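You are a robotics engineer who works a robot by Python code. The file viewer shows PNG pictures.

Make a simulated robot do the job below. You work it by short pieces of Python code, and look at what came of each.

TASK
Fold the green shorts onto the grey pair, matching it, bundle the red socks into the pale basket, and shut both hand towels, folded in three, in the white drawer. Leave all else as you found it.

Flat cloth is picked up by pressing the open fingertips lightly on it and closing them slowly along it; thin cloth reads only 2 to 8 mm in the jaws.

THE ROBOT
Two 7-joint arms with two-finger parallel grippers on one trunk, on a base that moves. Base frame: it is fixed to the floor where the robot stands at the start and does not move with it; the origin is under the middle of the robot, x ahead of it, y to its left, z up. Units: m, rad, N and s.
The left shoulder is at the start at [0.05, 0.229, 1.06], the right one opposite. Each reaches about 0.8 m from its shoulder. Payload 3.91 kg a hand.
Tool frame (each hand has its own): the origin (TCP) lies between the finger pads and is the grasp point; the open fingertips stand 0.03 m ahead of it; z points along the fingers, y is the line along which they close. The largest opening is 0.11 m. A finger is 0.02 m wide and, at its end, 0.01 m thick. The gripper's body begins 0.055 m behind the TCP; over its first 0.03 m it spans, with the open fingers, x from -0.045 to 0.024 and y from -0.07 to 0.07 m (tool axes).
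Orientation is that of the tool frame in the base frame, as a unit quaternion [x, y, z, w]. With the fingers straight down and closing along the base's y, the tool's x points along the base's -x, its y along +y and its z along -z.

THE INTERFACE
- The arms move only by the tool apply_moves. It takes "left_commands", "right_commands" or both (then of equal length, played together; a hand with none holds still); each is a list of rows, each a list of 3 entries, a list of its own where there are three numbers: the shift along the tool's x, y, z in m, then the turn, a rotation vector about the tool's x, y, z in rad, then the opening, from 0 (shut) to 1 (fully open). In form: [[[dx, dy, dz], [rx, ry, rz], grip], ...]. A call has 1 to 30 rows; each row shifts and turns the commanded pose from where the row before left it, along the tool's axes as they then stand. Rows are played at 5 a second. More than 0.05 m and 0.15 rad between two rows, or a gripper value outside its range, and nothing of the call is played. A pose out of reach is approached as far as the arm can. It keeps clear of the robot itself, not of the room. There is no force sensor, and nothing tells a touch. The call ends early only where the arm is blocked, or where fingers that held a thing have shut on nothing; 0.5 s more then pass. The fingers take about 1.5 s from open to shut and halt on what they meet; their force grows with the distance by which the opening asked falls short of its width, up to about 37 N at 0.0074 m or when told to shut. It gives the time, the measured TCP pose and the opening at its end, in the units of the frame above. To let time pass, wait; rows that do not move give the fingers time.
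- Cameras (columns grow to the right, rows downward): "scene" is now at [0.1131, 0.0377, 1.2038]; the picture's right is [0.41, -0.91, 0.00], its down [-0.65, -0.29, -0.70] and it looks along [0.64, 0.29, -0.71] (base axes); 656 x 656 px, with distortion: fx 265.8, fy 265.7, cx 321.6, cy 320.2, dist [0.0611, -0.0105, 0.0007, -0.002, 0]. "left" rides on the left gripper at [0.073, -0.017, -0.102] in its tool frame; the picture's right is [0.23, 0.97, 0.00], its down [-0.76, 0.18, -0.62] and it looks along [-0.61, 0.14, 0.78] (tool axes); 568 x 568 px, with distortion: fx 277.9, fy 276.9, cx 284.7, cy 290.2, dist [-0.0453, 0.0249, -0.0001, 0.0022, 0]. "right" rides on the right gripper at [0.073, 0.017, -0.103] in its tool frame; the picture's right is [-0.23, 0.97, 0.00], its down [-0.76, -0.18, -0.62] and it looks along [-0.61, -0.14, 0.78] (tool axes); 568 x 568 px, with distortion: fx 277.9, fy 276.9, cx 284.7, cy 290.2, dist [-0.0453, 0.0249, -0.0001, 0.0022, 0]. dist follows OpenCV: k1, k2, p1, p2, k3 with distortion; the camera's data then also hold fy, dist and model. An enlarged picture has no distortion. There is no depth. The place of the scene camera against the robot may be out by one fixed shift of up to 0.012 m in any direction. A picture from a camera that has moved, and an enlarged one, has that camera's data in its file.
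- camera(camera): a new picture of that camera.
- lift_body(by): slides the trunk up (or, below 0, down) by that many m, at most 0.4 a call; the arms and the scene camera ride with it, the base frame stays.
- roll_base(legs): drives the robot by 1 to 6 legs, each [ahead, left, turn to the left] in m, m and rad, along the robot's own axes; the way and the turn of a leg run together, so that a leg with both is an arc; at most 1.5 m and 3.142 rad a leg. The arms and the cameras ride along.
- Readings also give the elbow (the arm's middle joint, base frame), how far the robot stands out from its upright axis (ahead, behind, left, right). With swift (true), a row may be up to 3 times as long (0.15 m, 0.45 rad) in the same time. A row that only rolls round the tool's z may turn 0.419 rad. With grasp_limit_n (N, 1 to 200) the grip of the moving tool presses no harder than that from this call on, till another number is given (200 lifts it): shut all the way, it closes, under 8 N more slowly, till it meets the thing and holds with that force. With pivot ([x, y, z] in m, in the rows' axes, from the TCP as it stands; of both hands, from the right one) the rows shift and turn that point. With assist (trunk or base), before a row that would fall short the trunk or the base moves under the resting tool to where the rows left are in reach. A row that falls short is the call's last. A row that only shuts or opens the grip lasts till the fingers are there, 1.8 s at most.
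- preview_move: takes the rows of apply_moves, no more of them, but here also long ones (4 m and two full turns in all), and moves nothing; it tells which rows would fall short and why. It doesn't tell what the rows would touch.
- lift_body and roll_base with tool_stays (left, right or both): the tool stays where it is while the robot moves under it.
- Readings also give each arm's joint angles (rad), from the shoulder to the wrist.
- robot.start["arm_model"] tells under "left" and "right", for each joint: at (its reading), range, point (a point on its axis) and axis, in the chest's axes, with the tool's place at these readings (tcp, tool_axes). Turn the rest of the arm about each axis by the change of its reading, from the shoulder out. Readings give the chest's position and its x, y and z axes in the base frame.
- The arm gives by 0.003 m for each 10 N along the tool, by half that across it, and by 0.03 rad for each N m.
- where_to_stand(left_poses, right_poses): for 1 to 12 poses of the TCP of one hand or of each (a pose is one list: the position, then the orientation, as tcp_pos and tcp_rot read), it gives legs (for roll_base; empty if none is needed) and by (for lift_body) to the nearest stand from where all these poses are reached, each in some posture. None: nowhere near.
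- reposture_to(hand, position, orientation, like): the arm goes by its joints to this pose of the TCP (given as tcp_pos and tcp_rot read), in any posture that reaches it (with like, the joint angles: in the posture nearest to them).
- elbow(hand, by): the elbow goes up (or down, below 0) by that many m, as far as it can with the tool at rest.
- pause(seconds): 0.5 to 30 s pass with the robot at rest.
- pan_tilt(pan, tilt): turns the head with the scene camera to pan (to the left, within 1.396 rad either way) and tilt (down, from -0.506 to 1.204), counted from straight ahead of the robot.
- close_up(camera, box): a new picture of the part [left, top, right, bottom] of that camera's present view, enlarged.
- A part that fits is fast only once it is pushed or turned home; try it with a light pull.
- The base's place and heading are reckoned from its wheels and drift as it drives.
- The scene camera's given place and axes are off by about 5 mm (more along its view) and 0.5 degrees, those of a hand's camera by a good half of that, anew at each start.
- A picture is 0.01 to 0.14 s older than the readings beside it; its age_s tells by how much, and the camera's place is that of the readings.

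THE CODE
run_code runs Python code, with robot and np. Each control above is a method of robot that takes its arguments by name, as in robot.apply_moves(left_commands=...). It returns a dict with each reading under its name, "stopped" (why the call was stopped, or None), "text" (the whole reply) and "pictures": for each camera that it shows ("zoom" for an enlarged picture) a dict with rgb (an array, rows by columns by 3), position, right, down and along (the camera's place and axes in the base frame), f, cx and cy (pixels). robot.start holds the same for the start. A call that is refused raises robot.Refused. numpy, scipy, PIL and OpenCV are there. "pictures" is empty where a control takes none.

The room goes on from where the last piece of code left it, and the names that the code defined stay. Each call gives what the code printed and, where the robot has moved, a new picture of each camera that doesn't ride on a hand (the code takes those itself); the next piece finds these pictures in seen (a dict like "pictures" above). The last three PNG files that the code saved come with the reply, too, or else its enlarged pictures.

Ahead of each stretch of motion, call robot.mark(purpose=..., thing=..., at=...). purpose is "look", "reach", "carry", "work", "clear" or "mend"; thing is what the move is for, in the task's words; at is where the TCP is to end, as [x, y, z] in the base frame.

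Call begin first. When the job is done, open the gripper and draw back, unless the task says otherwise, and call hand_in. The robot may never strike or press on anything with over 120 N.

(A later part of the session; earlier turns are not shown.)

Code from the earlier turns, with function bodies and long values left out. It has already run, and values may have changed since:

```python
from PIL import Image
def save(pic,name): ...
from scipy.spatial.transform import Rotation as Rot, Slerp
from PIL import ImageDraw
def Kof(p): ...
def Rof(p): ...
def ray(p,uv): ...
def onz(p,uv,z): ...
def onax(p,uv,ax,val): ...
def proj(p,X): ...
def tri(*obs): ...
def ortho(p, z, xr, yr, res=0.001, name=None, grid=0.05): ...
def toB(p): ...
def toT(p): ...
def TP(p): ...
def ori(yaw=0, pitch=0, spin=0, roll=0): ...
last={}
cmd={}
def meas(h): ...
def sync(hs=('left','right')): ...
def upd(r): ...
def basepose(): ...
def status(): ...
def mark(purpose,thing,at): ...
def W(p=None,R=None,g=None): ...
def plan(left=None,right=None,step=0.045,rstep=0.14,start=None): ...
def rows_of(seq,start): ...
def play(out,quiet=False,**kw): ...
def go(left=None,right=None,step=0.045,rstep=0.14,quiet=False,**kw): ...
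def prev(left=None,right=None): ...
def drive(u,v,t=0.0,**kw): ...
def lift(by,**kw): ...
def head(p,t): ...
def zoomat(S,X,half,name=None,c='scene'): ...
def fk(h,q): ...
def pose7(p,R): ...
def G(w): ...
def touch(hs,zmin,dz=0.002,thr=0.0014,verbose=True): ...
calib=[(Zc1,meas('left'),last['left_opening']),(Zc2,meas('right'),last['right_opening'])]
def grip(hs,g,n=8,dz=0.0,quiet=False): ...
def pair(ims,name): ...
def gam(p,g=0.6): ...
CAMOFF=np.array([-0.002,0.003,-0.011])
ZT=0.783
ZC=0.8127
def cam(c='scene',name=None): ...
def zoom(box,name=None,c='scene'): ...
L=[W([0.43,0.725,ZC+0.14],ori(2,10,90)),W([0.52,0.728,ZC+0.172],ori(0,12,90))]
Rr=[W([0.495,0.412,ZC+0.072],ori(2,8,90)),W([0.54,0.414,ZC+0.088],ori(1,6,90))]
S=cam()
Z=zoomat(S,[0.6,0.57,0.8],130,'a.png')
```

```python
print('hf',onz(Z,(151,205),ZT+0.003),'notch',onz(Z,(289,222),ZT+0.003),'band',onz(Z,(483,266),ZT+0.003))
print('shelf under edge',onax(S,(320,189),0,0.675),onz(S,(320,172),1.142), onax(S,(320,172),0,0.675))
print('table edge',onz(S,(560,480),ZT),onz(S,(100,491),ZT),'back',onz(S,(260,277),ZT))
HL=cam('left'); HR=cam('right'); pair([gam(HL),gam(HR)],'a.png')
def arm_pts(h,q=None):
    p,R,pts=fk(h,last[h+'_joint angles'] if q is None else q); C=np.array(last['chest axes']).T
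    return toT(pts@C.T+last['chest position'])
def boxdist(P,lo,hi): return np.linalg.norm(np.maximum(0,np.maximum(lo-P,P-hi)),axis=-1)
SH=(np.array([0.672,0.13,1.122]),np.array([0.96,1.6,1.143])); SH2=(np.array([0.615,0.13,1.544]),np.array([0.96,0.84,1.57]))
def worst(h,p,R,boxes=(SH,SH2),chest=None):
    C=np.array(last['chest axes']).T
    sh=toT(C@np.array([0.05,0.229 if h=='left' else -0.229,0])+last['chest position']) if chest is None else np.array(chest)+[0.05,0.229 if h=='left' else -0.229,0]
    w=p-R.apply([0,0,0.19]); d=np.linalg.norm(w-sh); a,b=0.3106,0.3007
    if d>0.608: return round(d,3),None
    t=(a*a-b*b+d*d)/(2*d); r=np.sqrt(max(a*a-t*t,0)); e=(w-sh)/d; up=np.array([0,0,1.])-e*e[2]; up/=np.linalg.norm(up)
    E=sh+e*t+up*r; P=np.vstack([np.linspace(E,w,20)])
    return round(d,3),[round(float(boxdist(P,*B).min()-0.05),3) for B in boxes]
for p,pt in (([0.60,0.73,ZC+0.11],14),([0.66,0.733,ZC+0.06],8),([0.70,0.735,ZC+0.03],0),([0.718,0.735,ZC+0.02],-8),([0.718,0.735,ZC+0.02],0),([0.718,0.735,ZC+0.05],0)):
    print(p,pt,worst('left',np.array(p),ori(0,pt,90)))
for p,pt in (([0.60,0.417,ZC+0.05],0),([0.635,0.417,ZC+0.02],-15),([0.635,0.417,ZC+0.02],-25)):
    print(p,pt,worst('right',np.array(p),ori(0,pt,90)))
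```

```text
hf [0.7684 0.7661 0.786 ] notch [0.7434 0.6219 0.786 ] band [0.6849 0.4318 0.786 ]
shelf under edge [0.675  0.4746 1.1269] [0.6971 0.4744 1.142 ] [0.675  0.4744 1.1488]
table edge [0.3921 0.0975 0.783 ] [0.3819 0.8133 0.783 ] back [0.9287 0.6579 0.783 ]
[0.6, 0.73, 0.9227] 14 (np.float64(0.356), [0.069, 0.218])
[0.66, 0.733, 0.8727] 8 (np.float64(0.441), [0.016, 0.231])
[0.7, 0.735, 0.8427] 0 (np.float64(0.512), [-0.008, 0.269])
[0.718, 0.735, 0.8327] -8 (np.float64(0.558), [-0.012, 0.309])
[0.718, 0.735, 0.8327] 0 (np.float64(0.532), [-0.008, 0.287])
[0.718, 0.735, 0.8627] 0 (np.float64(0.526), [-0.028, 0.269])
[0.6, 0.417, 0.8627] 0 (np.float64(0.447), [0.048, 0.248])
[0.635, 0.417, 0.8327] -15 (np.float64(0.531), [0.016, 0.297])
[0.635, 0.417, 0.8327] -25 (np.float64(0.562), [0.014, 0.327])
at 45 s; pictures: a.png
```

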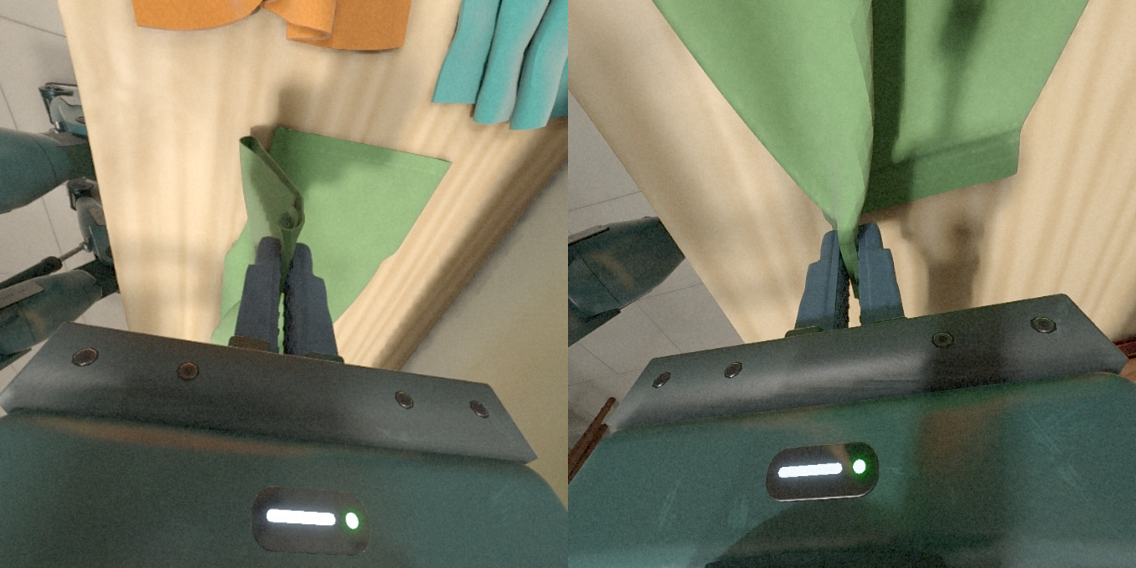

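```python
SH=(np.array([0.672,0.13,1.124]),np.array([0.96,1.6,1.150]))
def clear(h):
    P=arm_pts(h); Q=np.vstack([np.linspace(P[3],P[5],20),np.linspace(P[5],meas(h)[0],8)[:5]])
    return [round(float(boxdist(Q,*B).min()-0.05),3) for B in (SH,SH2)]
L=[W([0.60,0.732,ZC+0.115],ori(0,12,90)),W([0.675,0.736,ZC+0.055],ori(0,5,90))]
Rr=[W([0.578,0.415,ZC+0.066],ori(1,-3,90)),W([0.615,0.417,ZC+0.038],ori(1,-14,90))]
prev(L,Rr)
go(L,Rr,step=0.022)
print(clear('left'),clear('right'))
S=cam(); Z=zoomat(S,[0.65,0.57,0.8],130,'b.png')
HL=cam('left'); HR=cam('right'); pair([gam(HL),gam(HR)],'a.png')
```

```text
every row is in reach
left p [0.6748 0.7359 0.867 ] err [-0.0002 -0.0001 -0.0007] rot err 0.008 open 0.0045 elbow [0.4339 0.9048 1.1619] q [ 1.7   0.78 -2.04  1.54  1.62 -1.14 -0.83]
right p [0.614  0.4169 0.8496] err [-0.001  -0.0001 -0.0011] rot err 0.002 open 0.0075 elbow [0.4896 0.1713 1.061 ] q [ 1.3   0.29 -1.51  1.33 -1.61  1.63 -0.56]
base [ 0.15    0.4717 -0.004 ] chest z 1.1409 t 47.3
[0.017, 0.376] [0.041, 0.447]
at 48 s; pictures: scene, b.png, a.png
```

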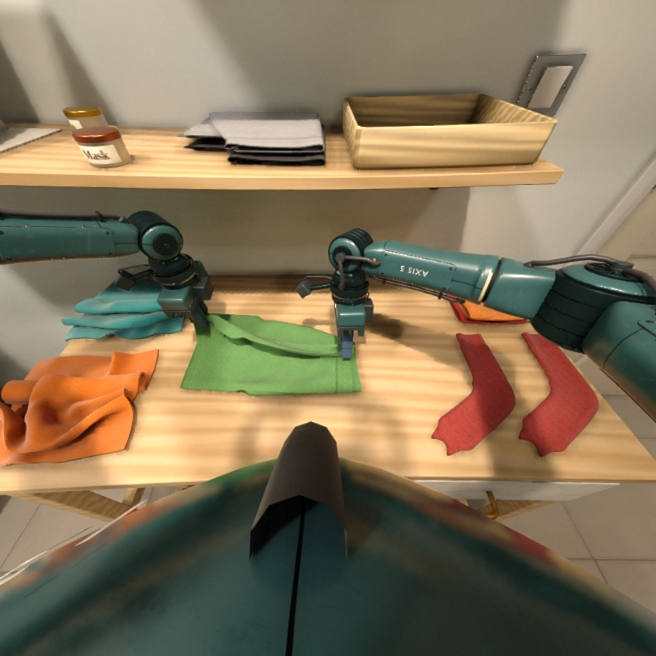

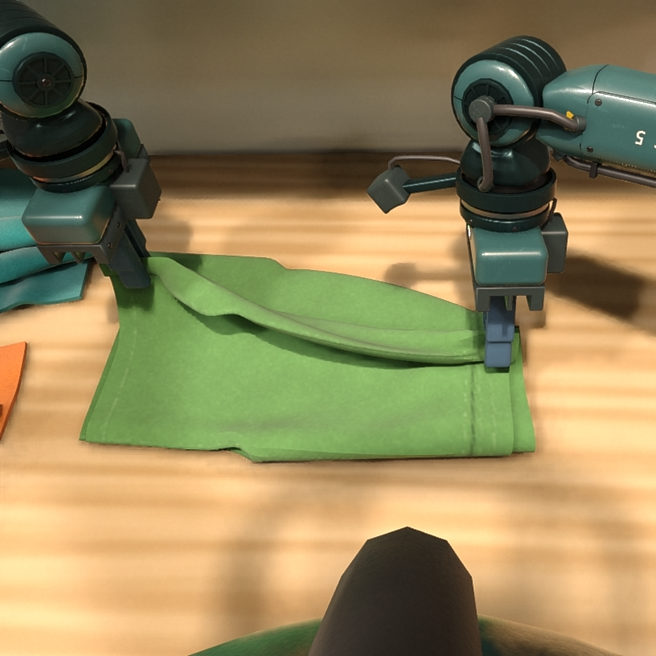

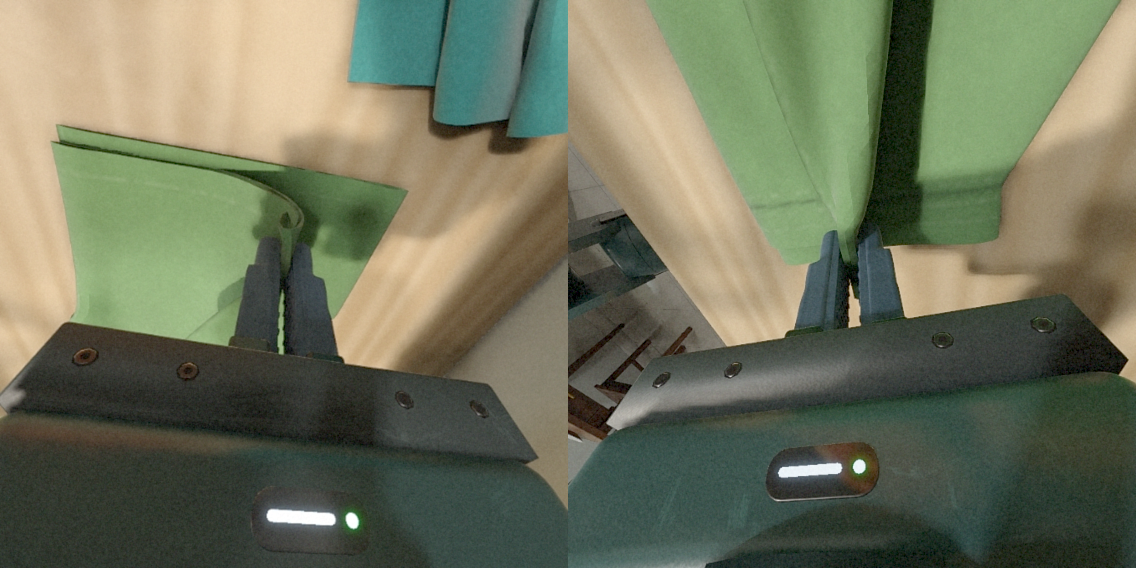

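```python
L=[W([0.708,0.740,ZC+0.028],ori(0,-3,90)),W([0.728,0.741,ZC+0.016],ori(0,-10,90))]
Rr=[W([0.637,0.416,ZC+0.022],ori(1,-22,90)),W([0.650,0.416,ZC+0.013],ori(1,-28,90))]
prev(L,Rr)
go(L,Rr,step=0.015)
print(clear('left'),clear('right'))
S=cam(); Z=zoomat(S,[0.65,0.57,0.8],110,'b.png')
ortho(Z,ZT+0.006,(0.45,0.85),(0.33,0.85),res=0.0007,name='c.png',grid=0.05)
HL=cam('left'); HR=cam('right'); pair([gam(HL),gam(HR)],'a.png')
```

```text
every row is in reach
left p [0.7268 0.7403 0.8284] err [-0.0012 -0.0007 -0.0003] rot err 0.007 open 0.0045 elbow [0.4861 0.8196 1.1128] q [ 1.5   0.46 -1.95  0.83  1.87 -1.39 -1.24]
right p [0.65   0.4161 0.8246] err [ 0.      0.0001 -0.0011] rot err 0.005 open 0.0075 elbow [0.4961 0.2531 1.0531] q [ 1.28  0.03 -1.51  0.68 -1.5   1.78 -0.92]
base [ 0.15    0.4717 -0.004 ] chest z 1.1409 t 49.0
[0.023, 0.4] [0.061, 0.455]
at 49 s; pictures: scene, b.png, c.png, a.png
```

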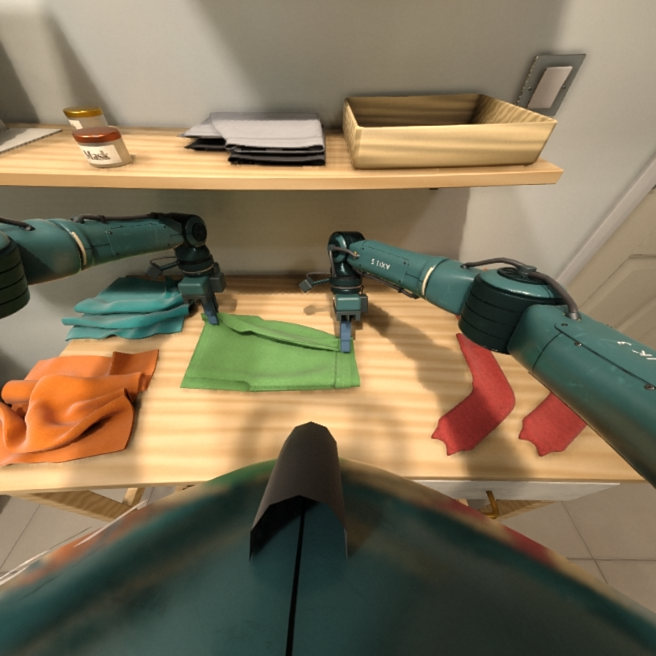

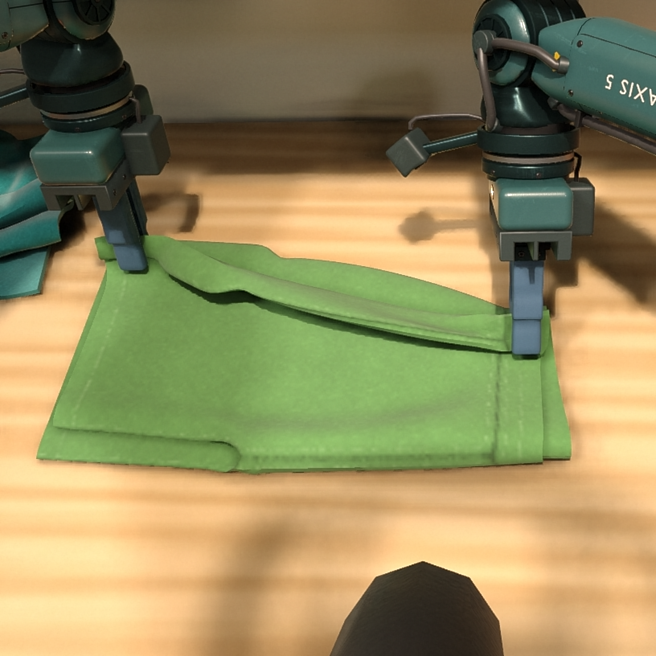

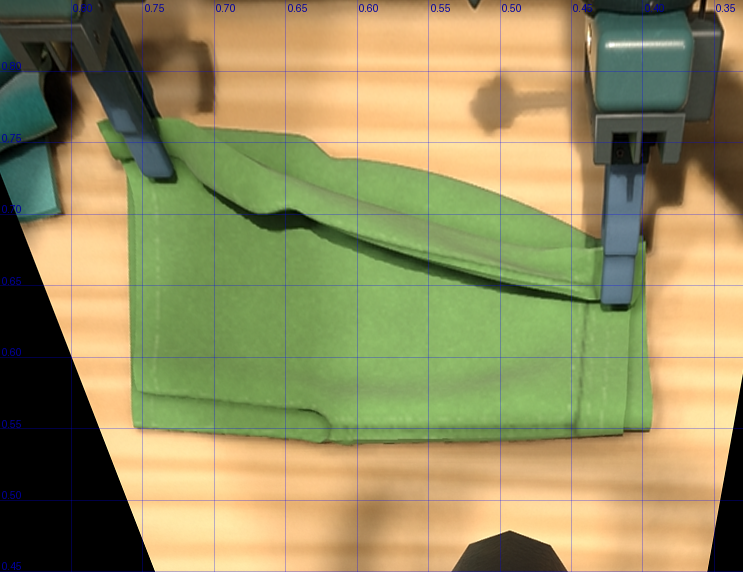

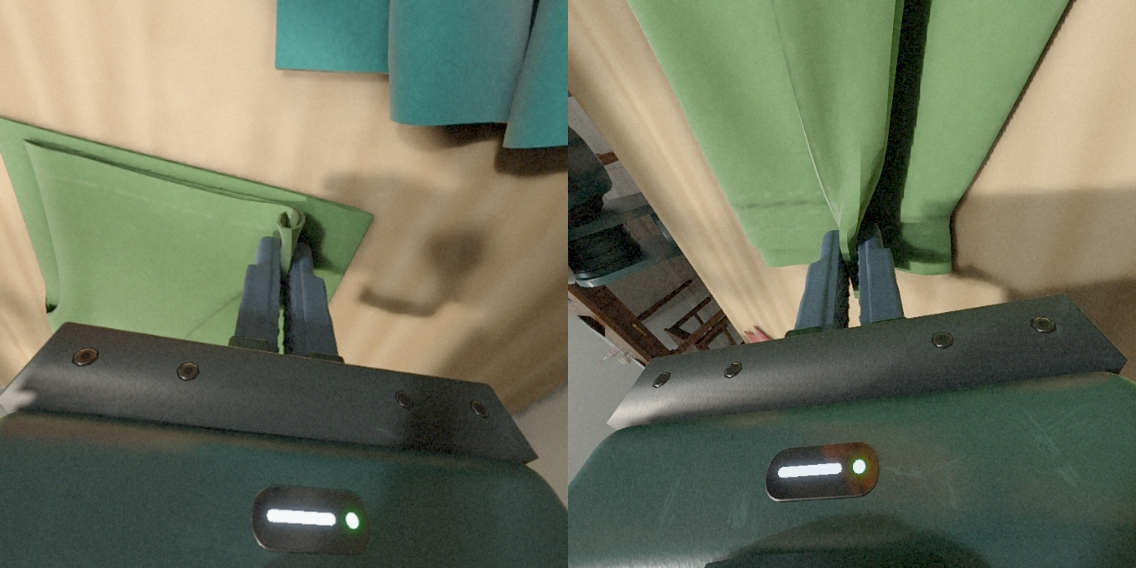

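```python
mark('clear','green shorts, let the edge go',[0.70,0.74,ZC+0.04])
L=[W([0.718,0.741,ZC+0.015]),W([0.718,0.741,ZC+0.022],None,G(0.04)),W([0.722,0.741,ZC+0.032],ori(0,-6,90),G(0.085))]
Rr=[W([0.641,0.416,ZC+0.013]),W([0.642,0.416,ZC+0.022],None,G(0.04)),W([0.648,0.416,ZC+0.036],ori(1,-20,90),G(0.085))]
go(L,Rr,step=0.004)
print(clear('left'),clear('right'))
S=cam(); Z=zoomat(S,[0.65,0.57,0.8],110,'b.png')
HL=cam('left'); HR=cam('right'); pair([gam(HL),gam(HR)],'a.png')
```

```text
left p [0.7215 0.7409 0.844 ] err [-0.0005 -0.0001 -0.0007] rot err 0.005 open 0.0849 elbow [0.4771 0.8436 1.132 ] q [ 1.57  0.54 -1.98  1.02  1.84 -1.32 -1.15]
right p [0.6483 0.4163 0.8476] err [ 0.0003  0.0003 -0.0011] rot err 0.007 open 0.0849 elbow [0.498  0.2128 1.0651] q [ 1.32  0.16 -1.5   0.98 -1.55  1.7  -0.76]
base [ 0.15    0.4717 -0.004 ] chest z 1.1414 t 51.6
[0.011, 0.384] [0.039, 0.442]
at 52 s; pictures: scene, b.png, a.png
```

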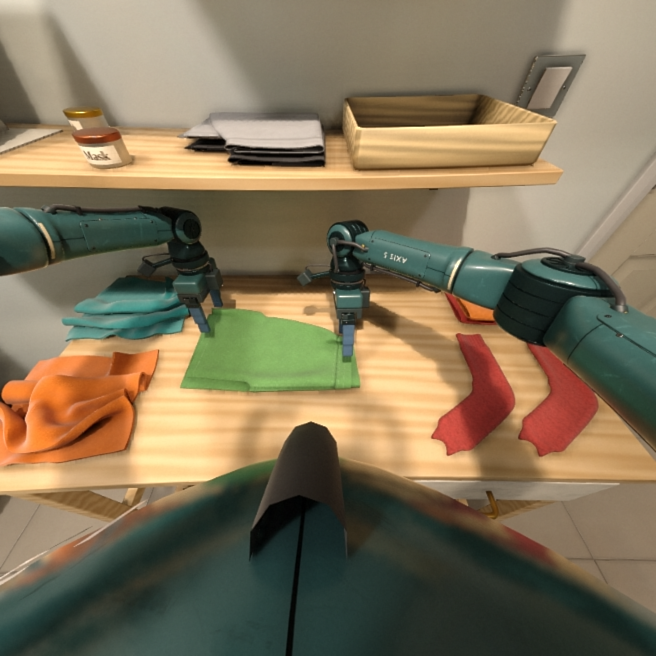

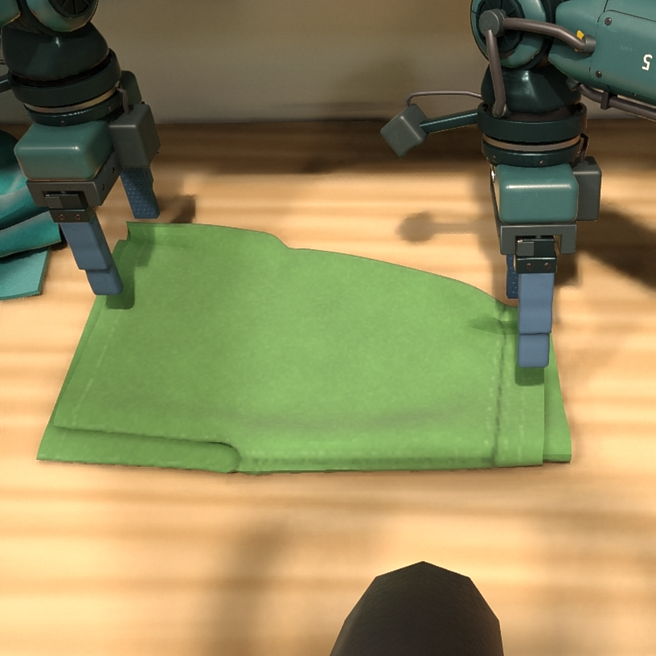

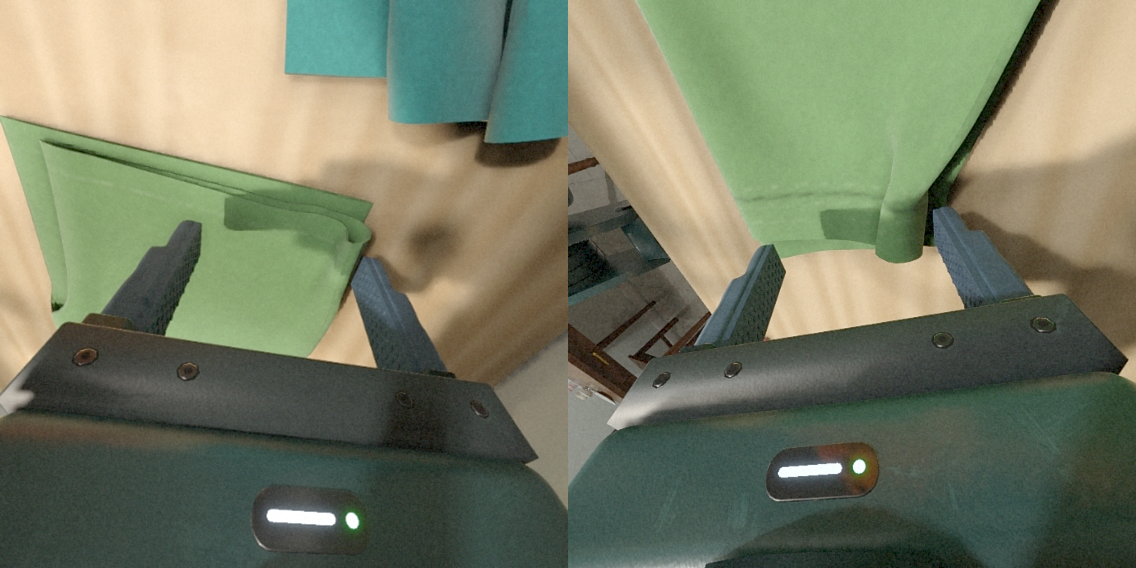

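```python
Zr=zoom([250,140,430,320],None,'right'); Zl=zoom([260,140,440,320],None,'left')
pair([gam(Zl),gam(Zr)],'a.png')
Z2=zoomat(S,[0.62,0.42,0.8],35,'b.png')
ortho(Z,ZT+0.008,(0.45,0.85),(0.33,0.85),res=0.0007,name='c.png',grid=0.05)
```

```text
at 52 s; pictures: a.png, b.png, c.png
```

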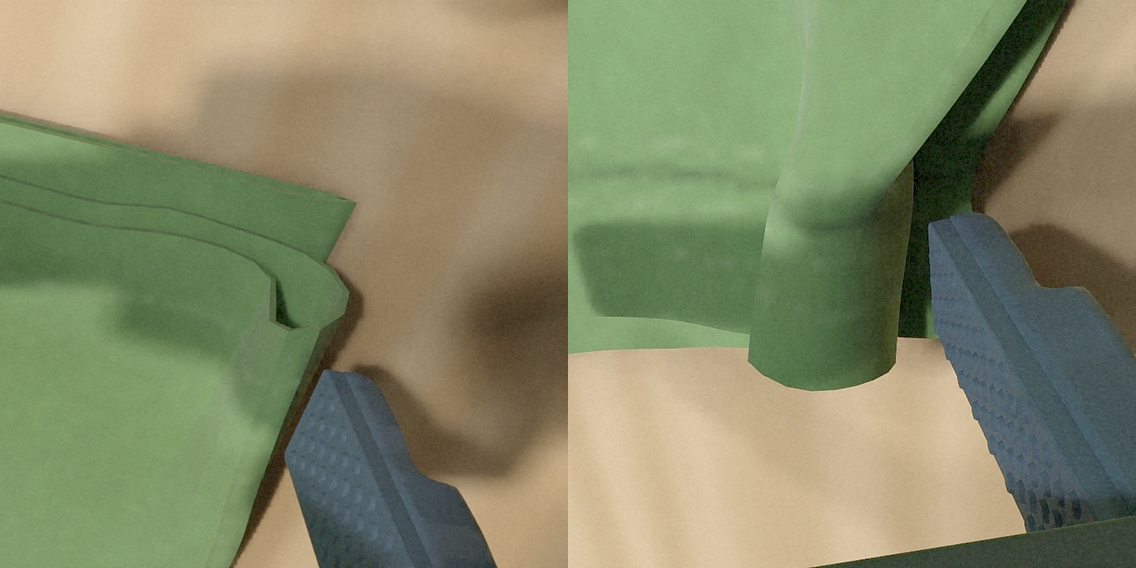

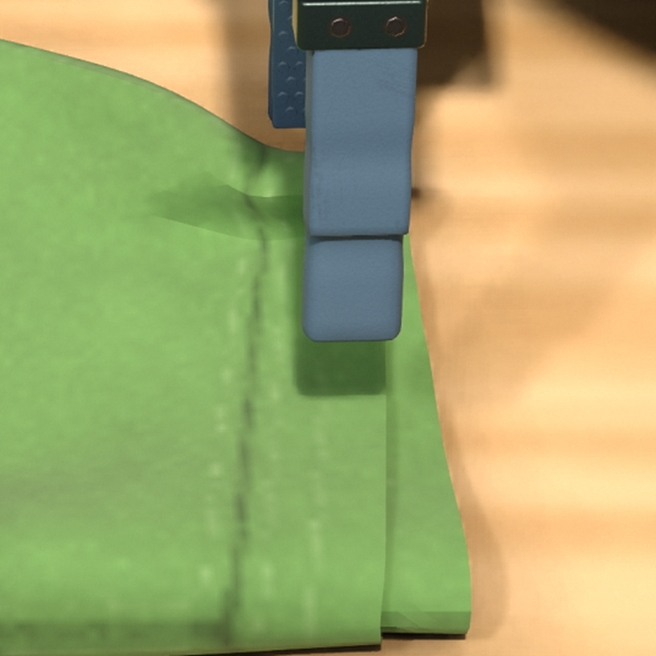

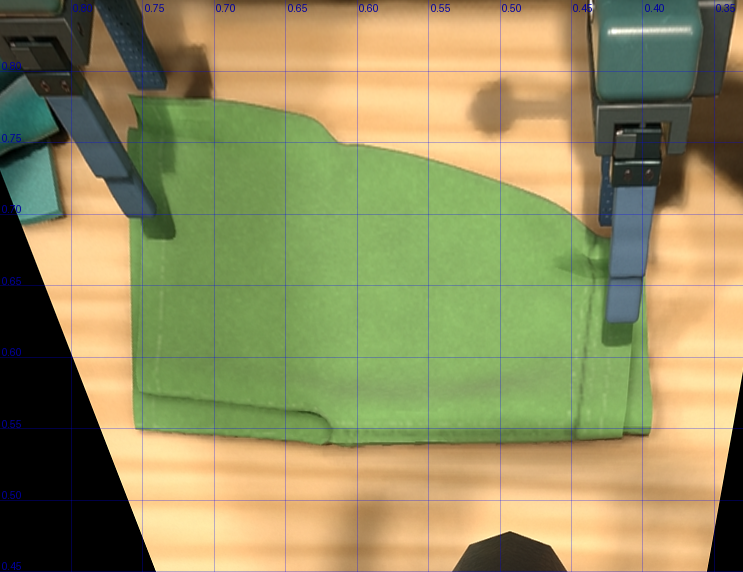

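```python
ZH=0.781   # table top as the hands feel it
def tipW(tip,R,w,side=0):
    """waypoint from the place of the fingertips' middle (side 0) or of one pad's tip (side +-1 along tool y)"""
    return W(np.array(tip,float)-R.apply([0,side*w/2,0.03]),R,G(w))
Rs=ori(0,8,90)
side=-1 if Rs.apply([0,1,0])[0]>0 else 1
Rr=[tipW([0.622,0.414,ZH+0.014],Rs,0.085,side),tipW([0.66,0.414,ZH+0.011],Rs,0.085,side),tipW([0.70,0.414,ZH+0.009],Rs,0.085,side),tipW([0.70,0.40,ZH+0.04],Rs,0.085,side)]
L=[W([0.69,0.735,0.855],ori(0,0,95)),W([0.66,0.72,0.865],ori(0,2,110)),W([0.64,0.70,0.868],ori(0,2,125)),W([0.63,0.68,0.868],ori(0,2,140),G(0.067))]
prev(L,Rr)
mark('work','green shorts, smooth the waistband corner',Rr[2][0])
go(L,Rr,step=[0.02,0.012,0.012,0.02])
print(clear('left'),clear('right'))
S=cam(); Z=zoomat(S,[0.65,0.47,0.8],60,'b.png')
HR=cam('right'); pair([gam(HR)],'a.png')
```

```text
every row is in reach
left p [0.6299 0.6798 0.8668] err [-0.0001 -0.0002 -0.0012] rot err 0.005 open 0.0669 elbow [0.4428 0.894  1.1671] q [ 1.72  0.73 -2.04  1.71  1.6  -1.17 -1.49]
right p [0.7385 0.4008 0.8549] err [ 0.0006  0.0008 -0.0017] rot err 0.007 open 0.0849 elbow [0.4987 0.1938 1.0797] q [ 1.37  0.22 -1.54  1.06 -1.84  1.37 -0.72]
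base [ 0.15    0.4718 -0.004 ] chest z 1.1411 t 55.2
[0.033, 0.368] [0.023, 0.427]
at 55 s; pictures: scene, b.png, a.png
```

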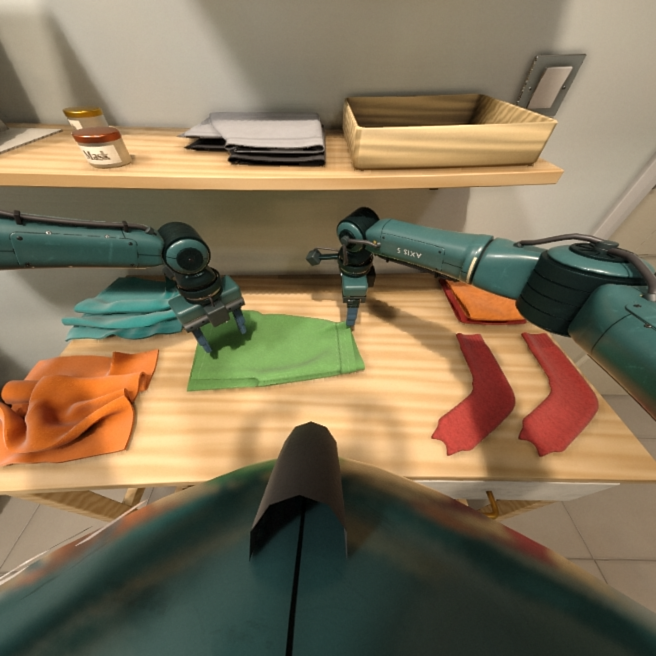

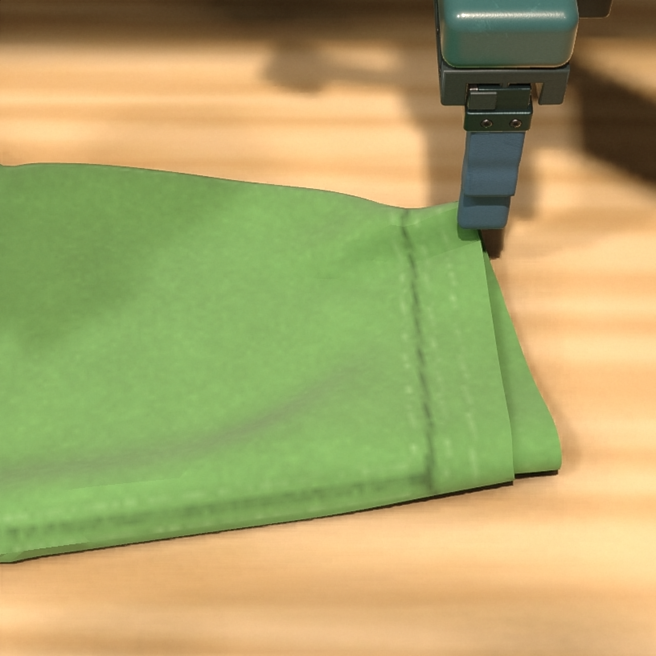

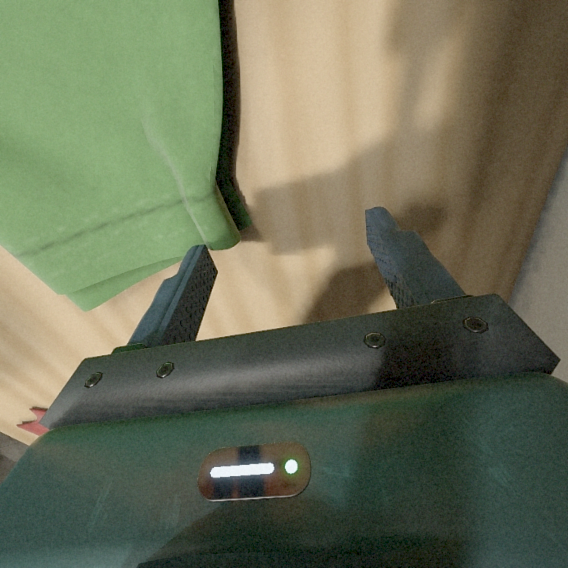

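```python
Z=zoomat(S,[0.65,0.55,0.8],110,None)
ortho(Z,ZT+0.008,(0.45,0.85),(0.33,0.85),res=0.0006,name='c.png',grid=0.02)
ortho(HR,ZT+0.008,(0.5,0.8),(0.33,0.6),res=0.0005,name='b.png',grid=0.02)
Zr=zoom([130,150,290,310],None,'right'); pair([gam(Zr)],'a.png')
```

```text
at 55 s; pictures: c.png, b.png, a.png
```

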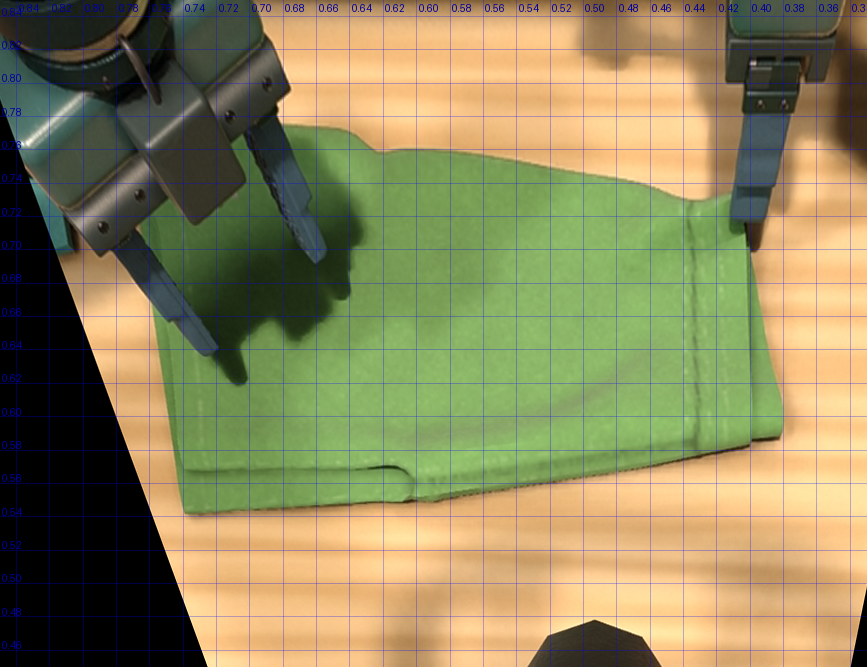

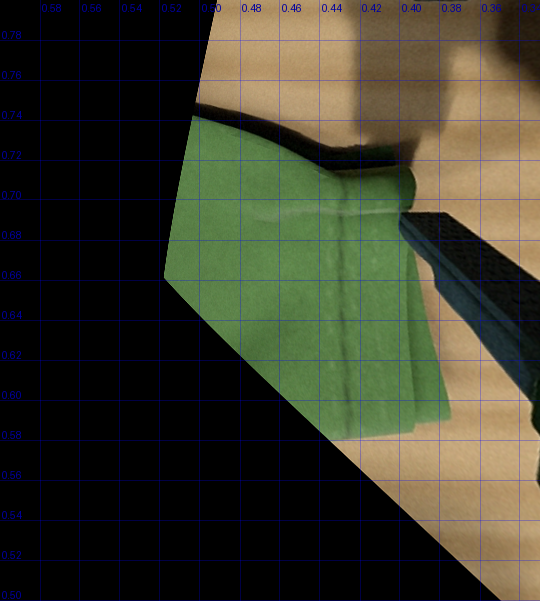

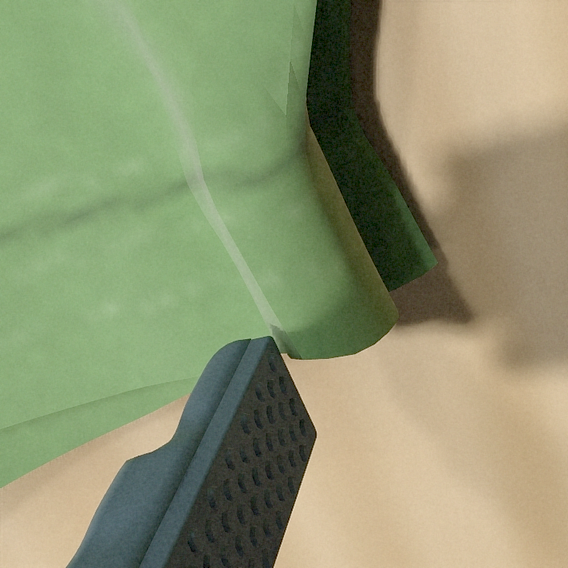

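```python
RLp=ori(5,8,180,roll=4); RRp=ori(5,34,180,roll=4)
TL=np.array([0.707,0.4145,ZH+0.003]); TR=np.array([0.610,0.4035,ZH+0.008])
up=np.array([0,0,0.035])
L=[W([0.66,0.61,0.862],ori(0,5,165)),W([0.69,0.52,0.855],ori(5,8,180,roll=2)),tipW(TL+up,RLp,0.065)]
Rr=[W([0.63,0.37,0.868],ori(3,22,135)),tipW(TR+up+[-0.01,0,0.005],RRp,0.065),tipW(TR+up,RRp,0.065)]
prev(L,Rr)
print(worst('left',L[2][0],RLp))
mark('reach','green shorts, waistband',Rr[2][0]-up)
go(L,Rr,step=0.03)
print(clear('left'),clear('right'))
S=cam(); Z=zoomat(S,[0.65,0.42,0.85],90,'b.png')
HL=cam('left'); HR=cam('right'); pair([gam(HL),gam(HR)],'a.png')
```

```text
every row is in reach
(np.float64(0.575), [0.017, 0.337])
left p [0.7021 0.4114 0.8474] err [-0.0009 -0.0006 -0.0012] rot err 0.004 open 0.0669 elbow [0.5012 0.6248 1.118 ] q [ 1.52 -0.18 -1.94  0.82  1.63 -1.28 -2.03]
right p [0.5938 0.4004 0.8477] err [ 0.0004  0.0001 -0.0011] rot err 0.006 open 0.0654 elbow [0.426  0.0873 0.9999] q [ 1.01  0.59 -1.44  2.06 -2.63  1.43  1.38]
base [ 0.15    0.4717 -0.004 ] chest z 1.1409 t 58.9
[0.028, 0.391] [0.169, 0.504]
at 59 s; pictures: scene, b.png, a.png
```

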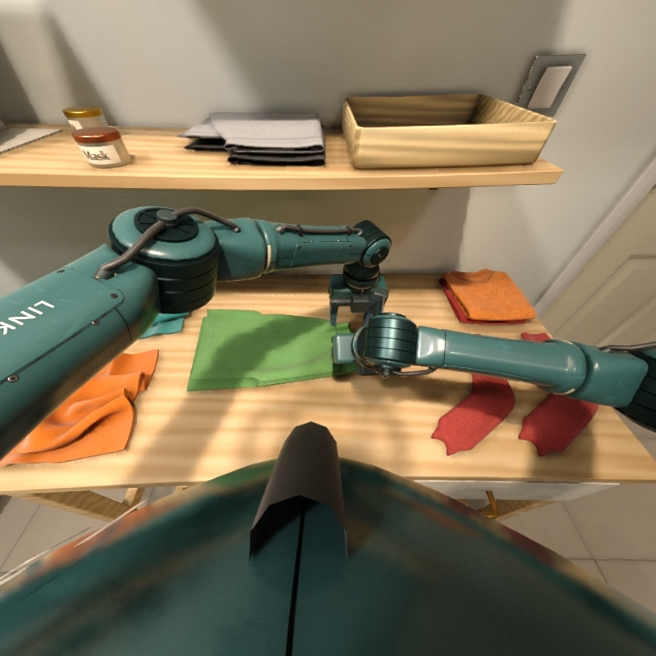

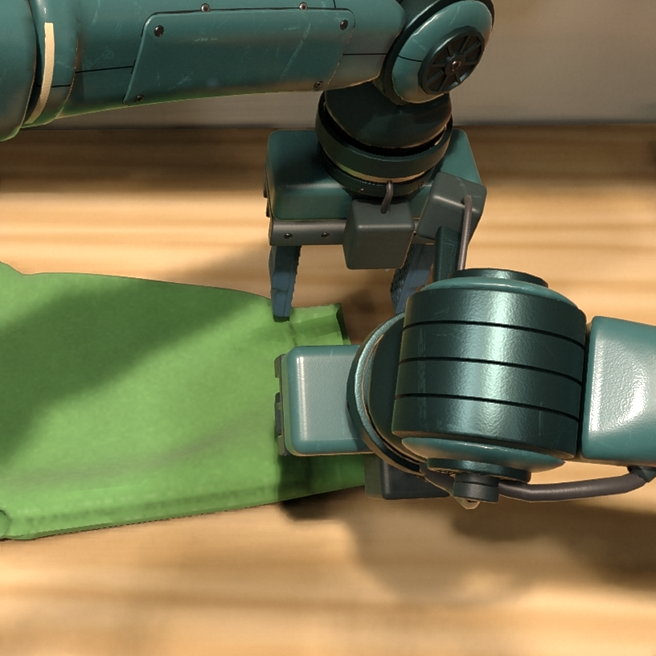

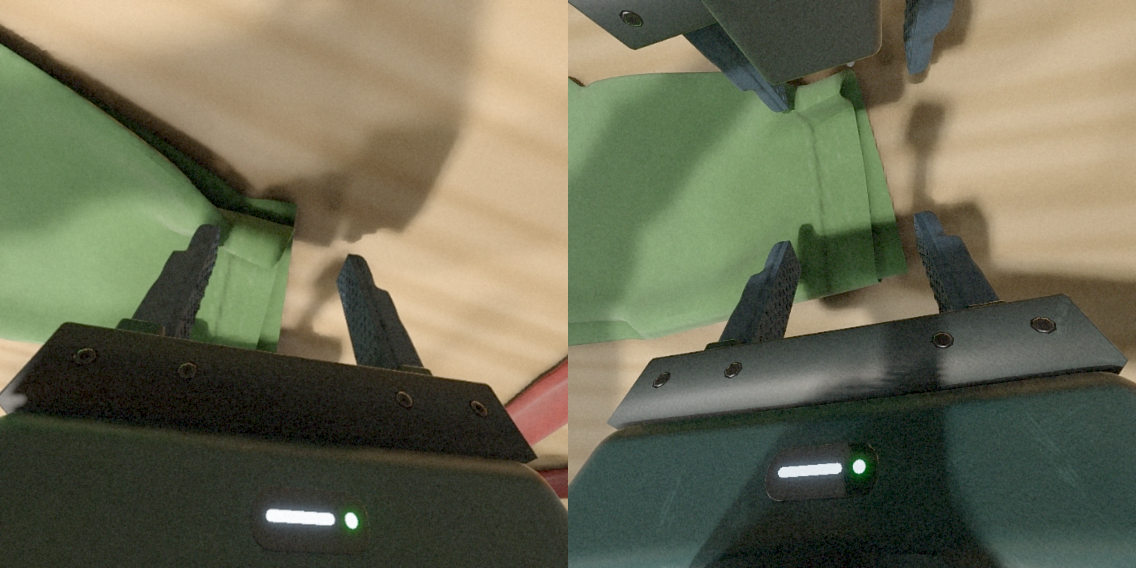

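```python
def overlay(p,pts,g=0.6,scale=1):
    I=Image.fromarray(gam(p,g)); 
    if scale!=1: I=I.resize((I.width*scale,I.height*scale),Image.BICUBIC)
    D=ImageDraw.Draw(I)
    for poly in pts:
        uv=proj(p,poly)*scale; D.line([tuple(x) for x in uv]+[tuple(uv[0])],fill=(255,0,255),width=1)
    return np.array(I)
def feet(wp):
    p,R,g=wp; w=g*0.11
    return [[p+R.apply([a*0.01,s*(w/2+b*0.01),0.03]) for a,b in ((-1,0),(1,0),(1,1),(-1,1))] for s in (1,-1)]
F=feet(tipW(TL,RLp,0.065))+feet(tipW(TR,RRp,0.065))
pair([overlay(HL,F,scale=2)[200:900,200:900],overlay(HR,F,scale=2)[50:750,200:900]],'a.png')
def rig(M,psi,phi=0.0):
    """both hands as one body: M the middle between the fingertips, psi the turn from the grasp, phi the forward lean"""
    Q=Rot.from_euler('y',-phi,degrees=True)*Rot.from_euler('z',psi,degrees=True)
    M0=(TL+TR)/2
    return [tipW(np.array(M)+Q.apply(T-M0),Q*R,0.0) for T,R in ((TL,RLp),(TR,RRp))]
path=[rig([0.64,0.41,ZH+0.025],0),rig([0.57,0.425,ZH+0.05],8),rig([0.535,0.46,ZH+0.13],40),rig([0.53,0.50,ZH+0.25],70,8),rig([0.55,0.52,ZH+0.35],85,30),rig([0.62,0.53,ZH+0.50],85,80),rig([0.64,0.53,ZH+0.56],85,105),rig([0.85,0.53,ZH+0.53],85,100)]
r=prev([p[0] for p in path],[p[1] for p in path])
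```

```text
every row is in reach
at 59 s; pictures: scene, a.png
```

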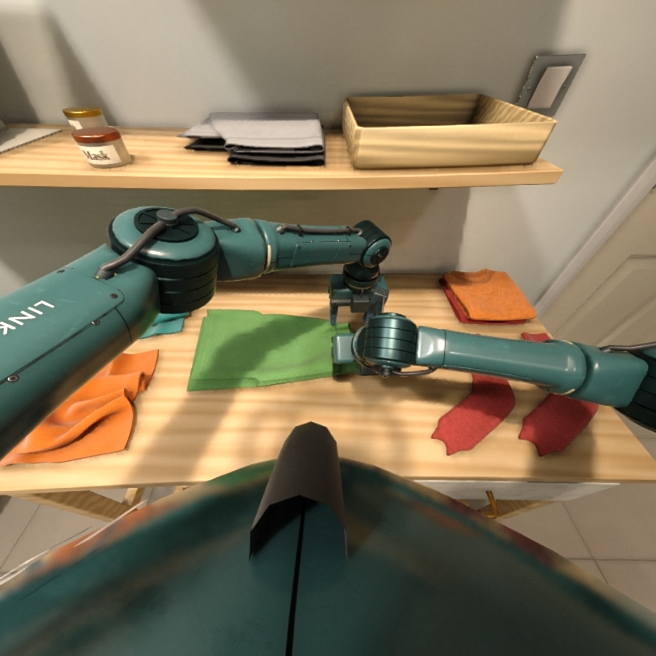

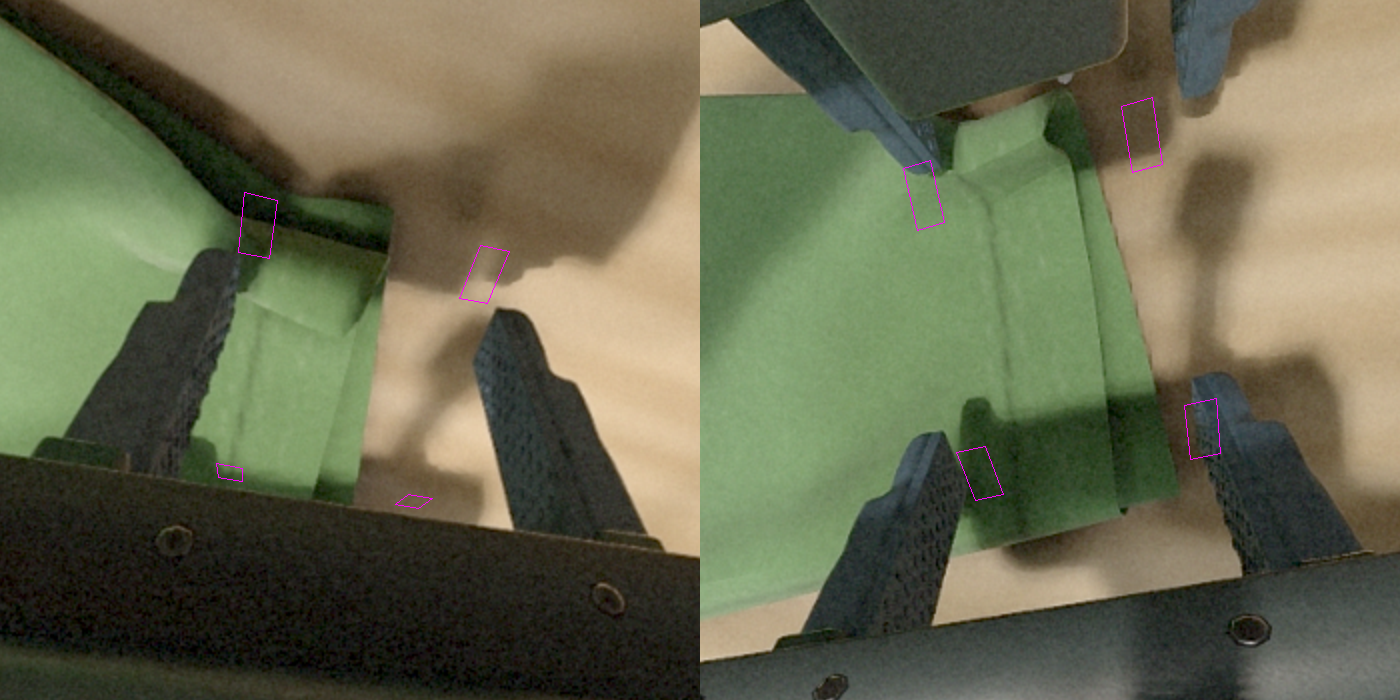

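```python
def nowW(h):
    p,R=meas(h); return (p,R,last[h+'_opening']/0.11)
F0=feet(nowW('left'))+feet(nowW('right'))
pair([overlay(HL,F0,scale=3)[550:1050,480:1250],overlay(HR,F0,scale=3)[100:1000,480:1250]],'a.png')
ortho(HL,ZT+0.004,(0.6,0.78),(0.33,0.52),res=0.0004,name='b.png',grid=0.02)
ortho(HR,ZT+0.004,(0.55,0.78),(0.33,0.52),res=0.0004,name='c.png',grid=0.02)
```

```text
at 59 s; pictures: a.png, b.png, c.png
```

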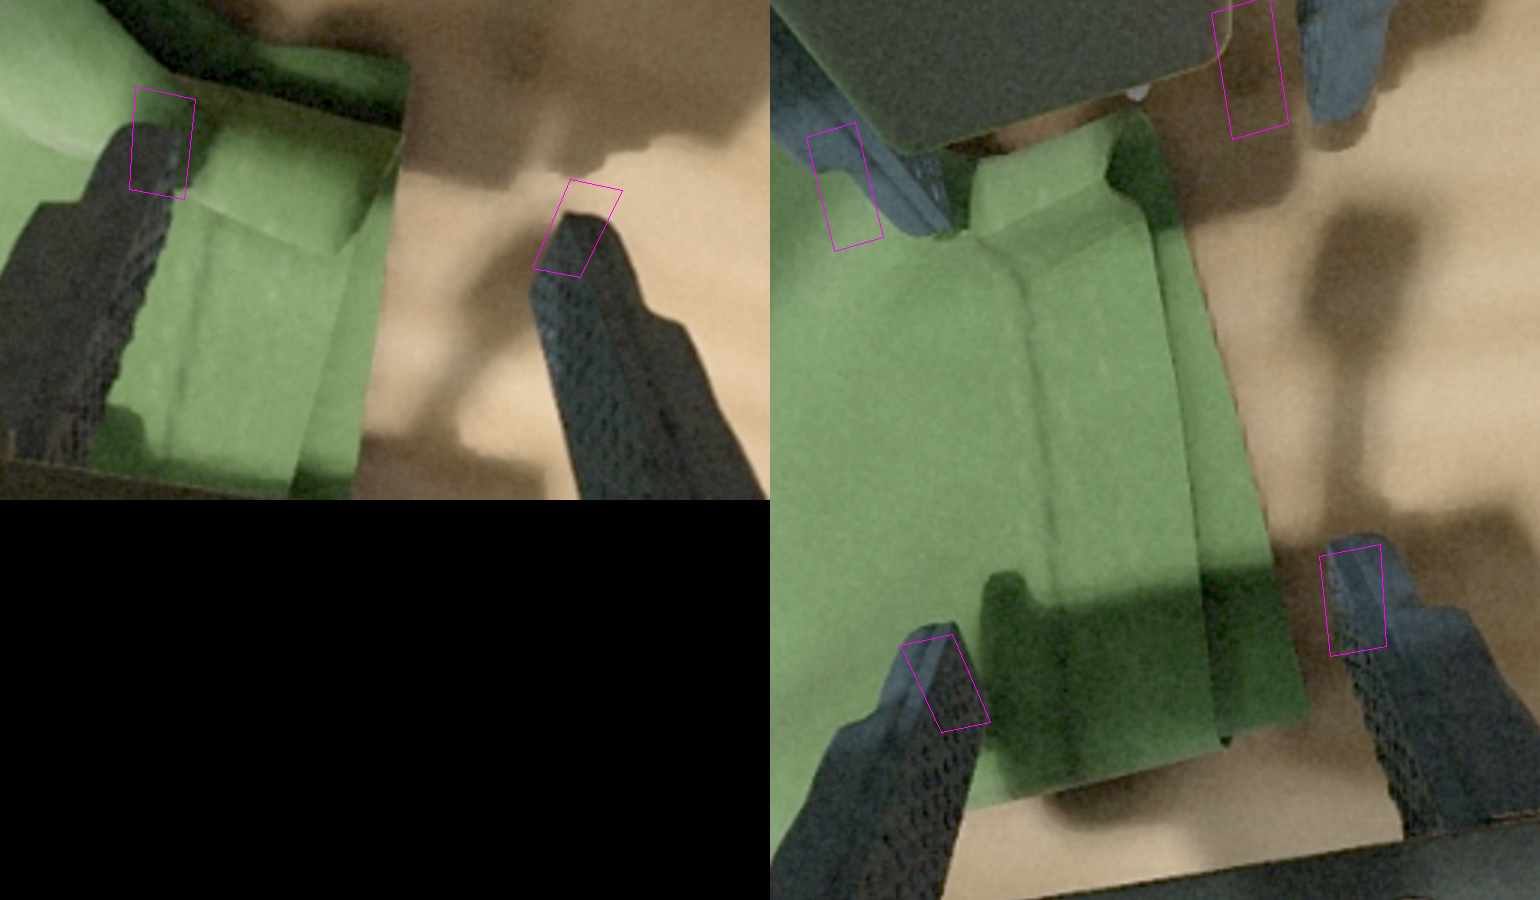

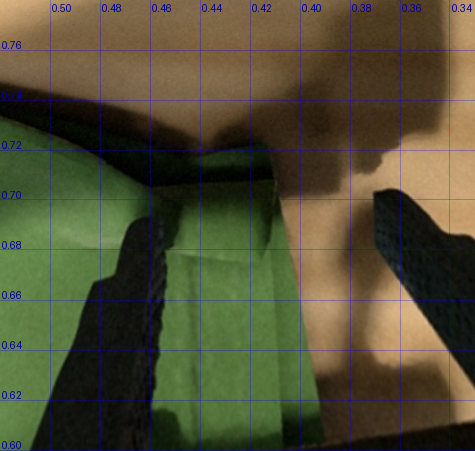

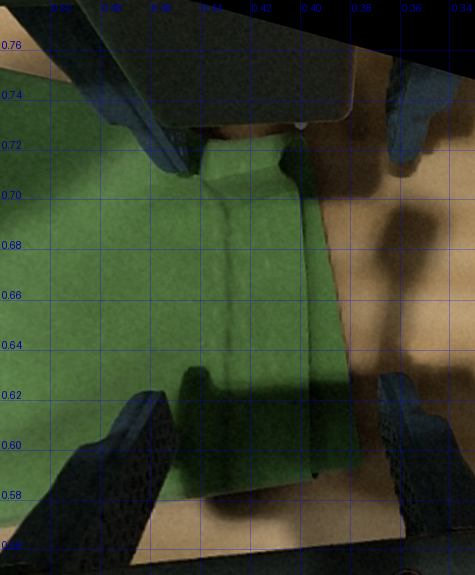

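```python
PIX={'left':(-1.5,9.0),'right':(2.5,-4.0)}
_cam=cam
def cam(c='scene',name=None):
    p=_cam(c,name)
    if c in PIX: p['cx']+=PIX[c][0]; p['cy']+=PIX[c][1]
    return p
def grip(hs,g,n=8,dz=0.0,quiet=False):
    # a tiny drift keeps the rows at their normal pace
    gs=g if isinstance(g,dict) else {h:g for h in hs}
    out={h:[(cmd[h][0]+np.array([0,0,dz*(i+1)/(n+2)]),cmd[h][1],cmd[h][2]+(gs[h]-cmd[h][2])*min(1,(i+1)/n)) for i in range(n+2)] for h in hs}
    play(out,quiet=quiet)
TL=np.array([0.702,0.4275,ZH+0.003]); TR=np.array([0.606,0.402,ZH+0.008])
d=np.array([0,0,0.003])
go([tipW(TL+[0,0,0.018],RLp,0.065),tipW(TL+d,RLp,0.065)],[tipW(TR+[0,0,0.018],RRp,0.065),tipW(TR+d,RRp,0.065)],step=0.012)
touch(['left','right'],0.80,dz=0.003,thr=0.001)
status()
HL=cam('left'); HR=cam('right'); pair([gam(HL),gam(HR)],'a.png')
```

```text
left p [0.6972 0.4251 0.8153] err [-0.0008 -0.     -0.0013] rot err 0.004 open 0.0669 elbow [0.5021 0.6369 1.103 ] q [ 1.47 -0.14 -1.96  0.86  1.58 -1.23 -2.01]
right p [0.5894 0.3989 0.8159] err [-0.0001  0.0001 -0.0009] rot err 0.006 open 0.0654 elbow [0.417  0.0868 0.9859] q [ 0.95  0.59 -1.47  2.02 -2.71  1.37  1.39]
base [ 0.15    0.4717 -0.004 ] chest z 1.1409 t 60.0
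left 0.8136 0.0016 | right 0.8138 -0.0009 | 
right 0.8108 0.0016 | 
left p [0.6971 0.4251 0.8152] err [-0.0009 -0.      0.0016] rot err 0.002 open 0.0669 elbow [0.5022 0.6367 1.1019] q [ 1.47 -0.14 -1.96  0.86  1.58 -1.22 -2.01]
right p [0.5889 0.3991 0.8124] err [-0.0005  0.0003  0.0016] rot err 0.007 open 0.0654 elbow [0.416  0.0866 0.9839] q [ 0.94  0.59 -1.48  2.01 -2.72  1.36  1.4 ]
base [ 0.15    0.4717 -0.004 ] chest z 1.1411 t 61.1
at 61 s; pictures: scene, a.png
```

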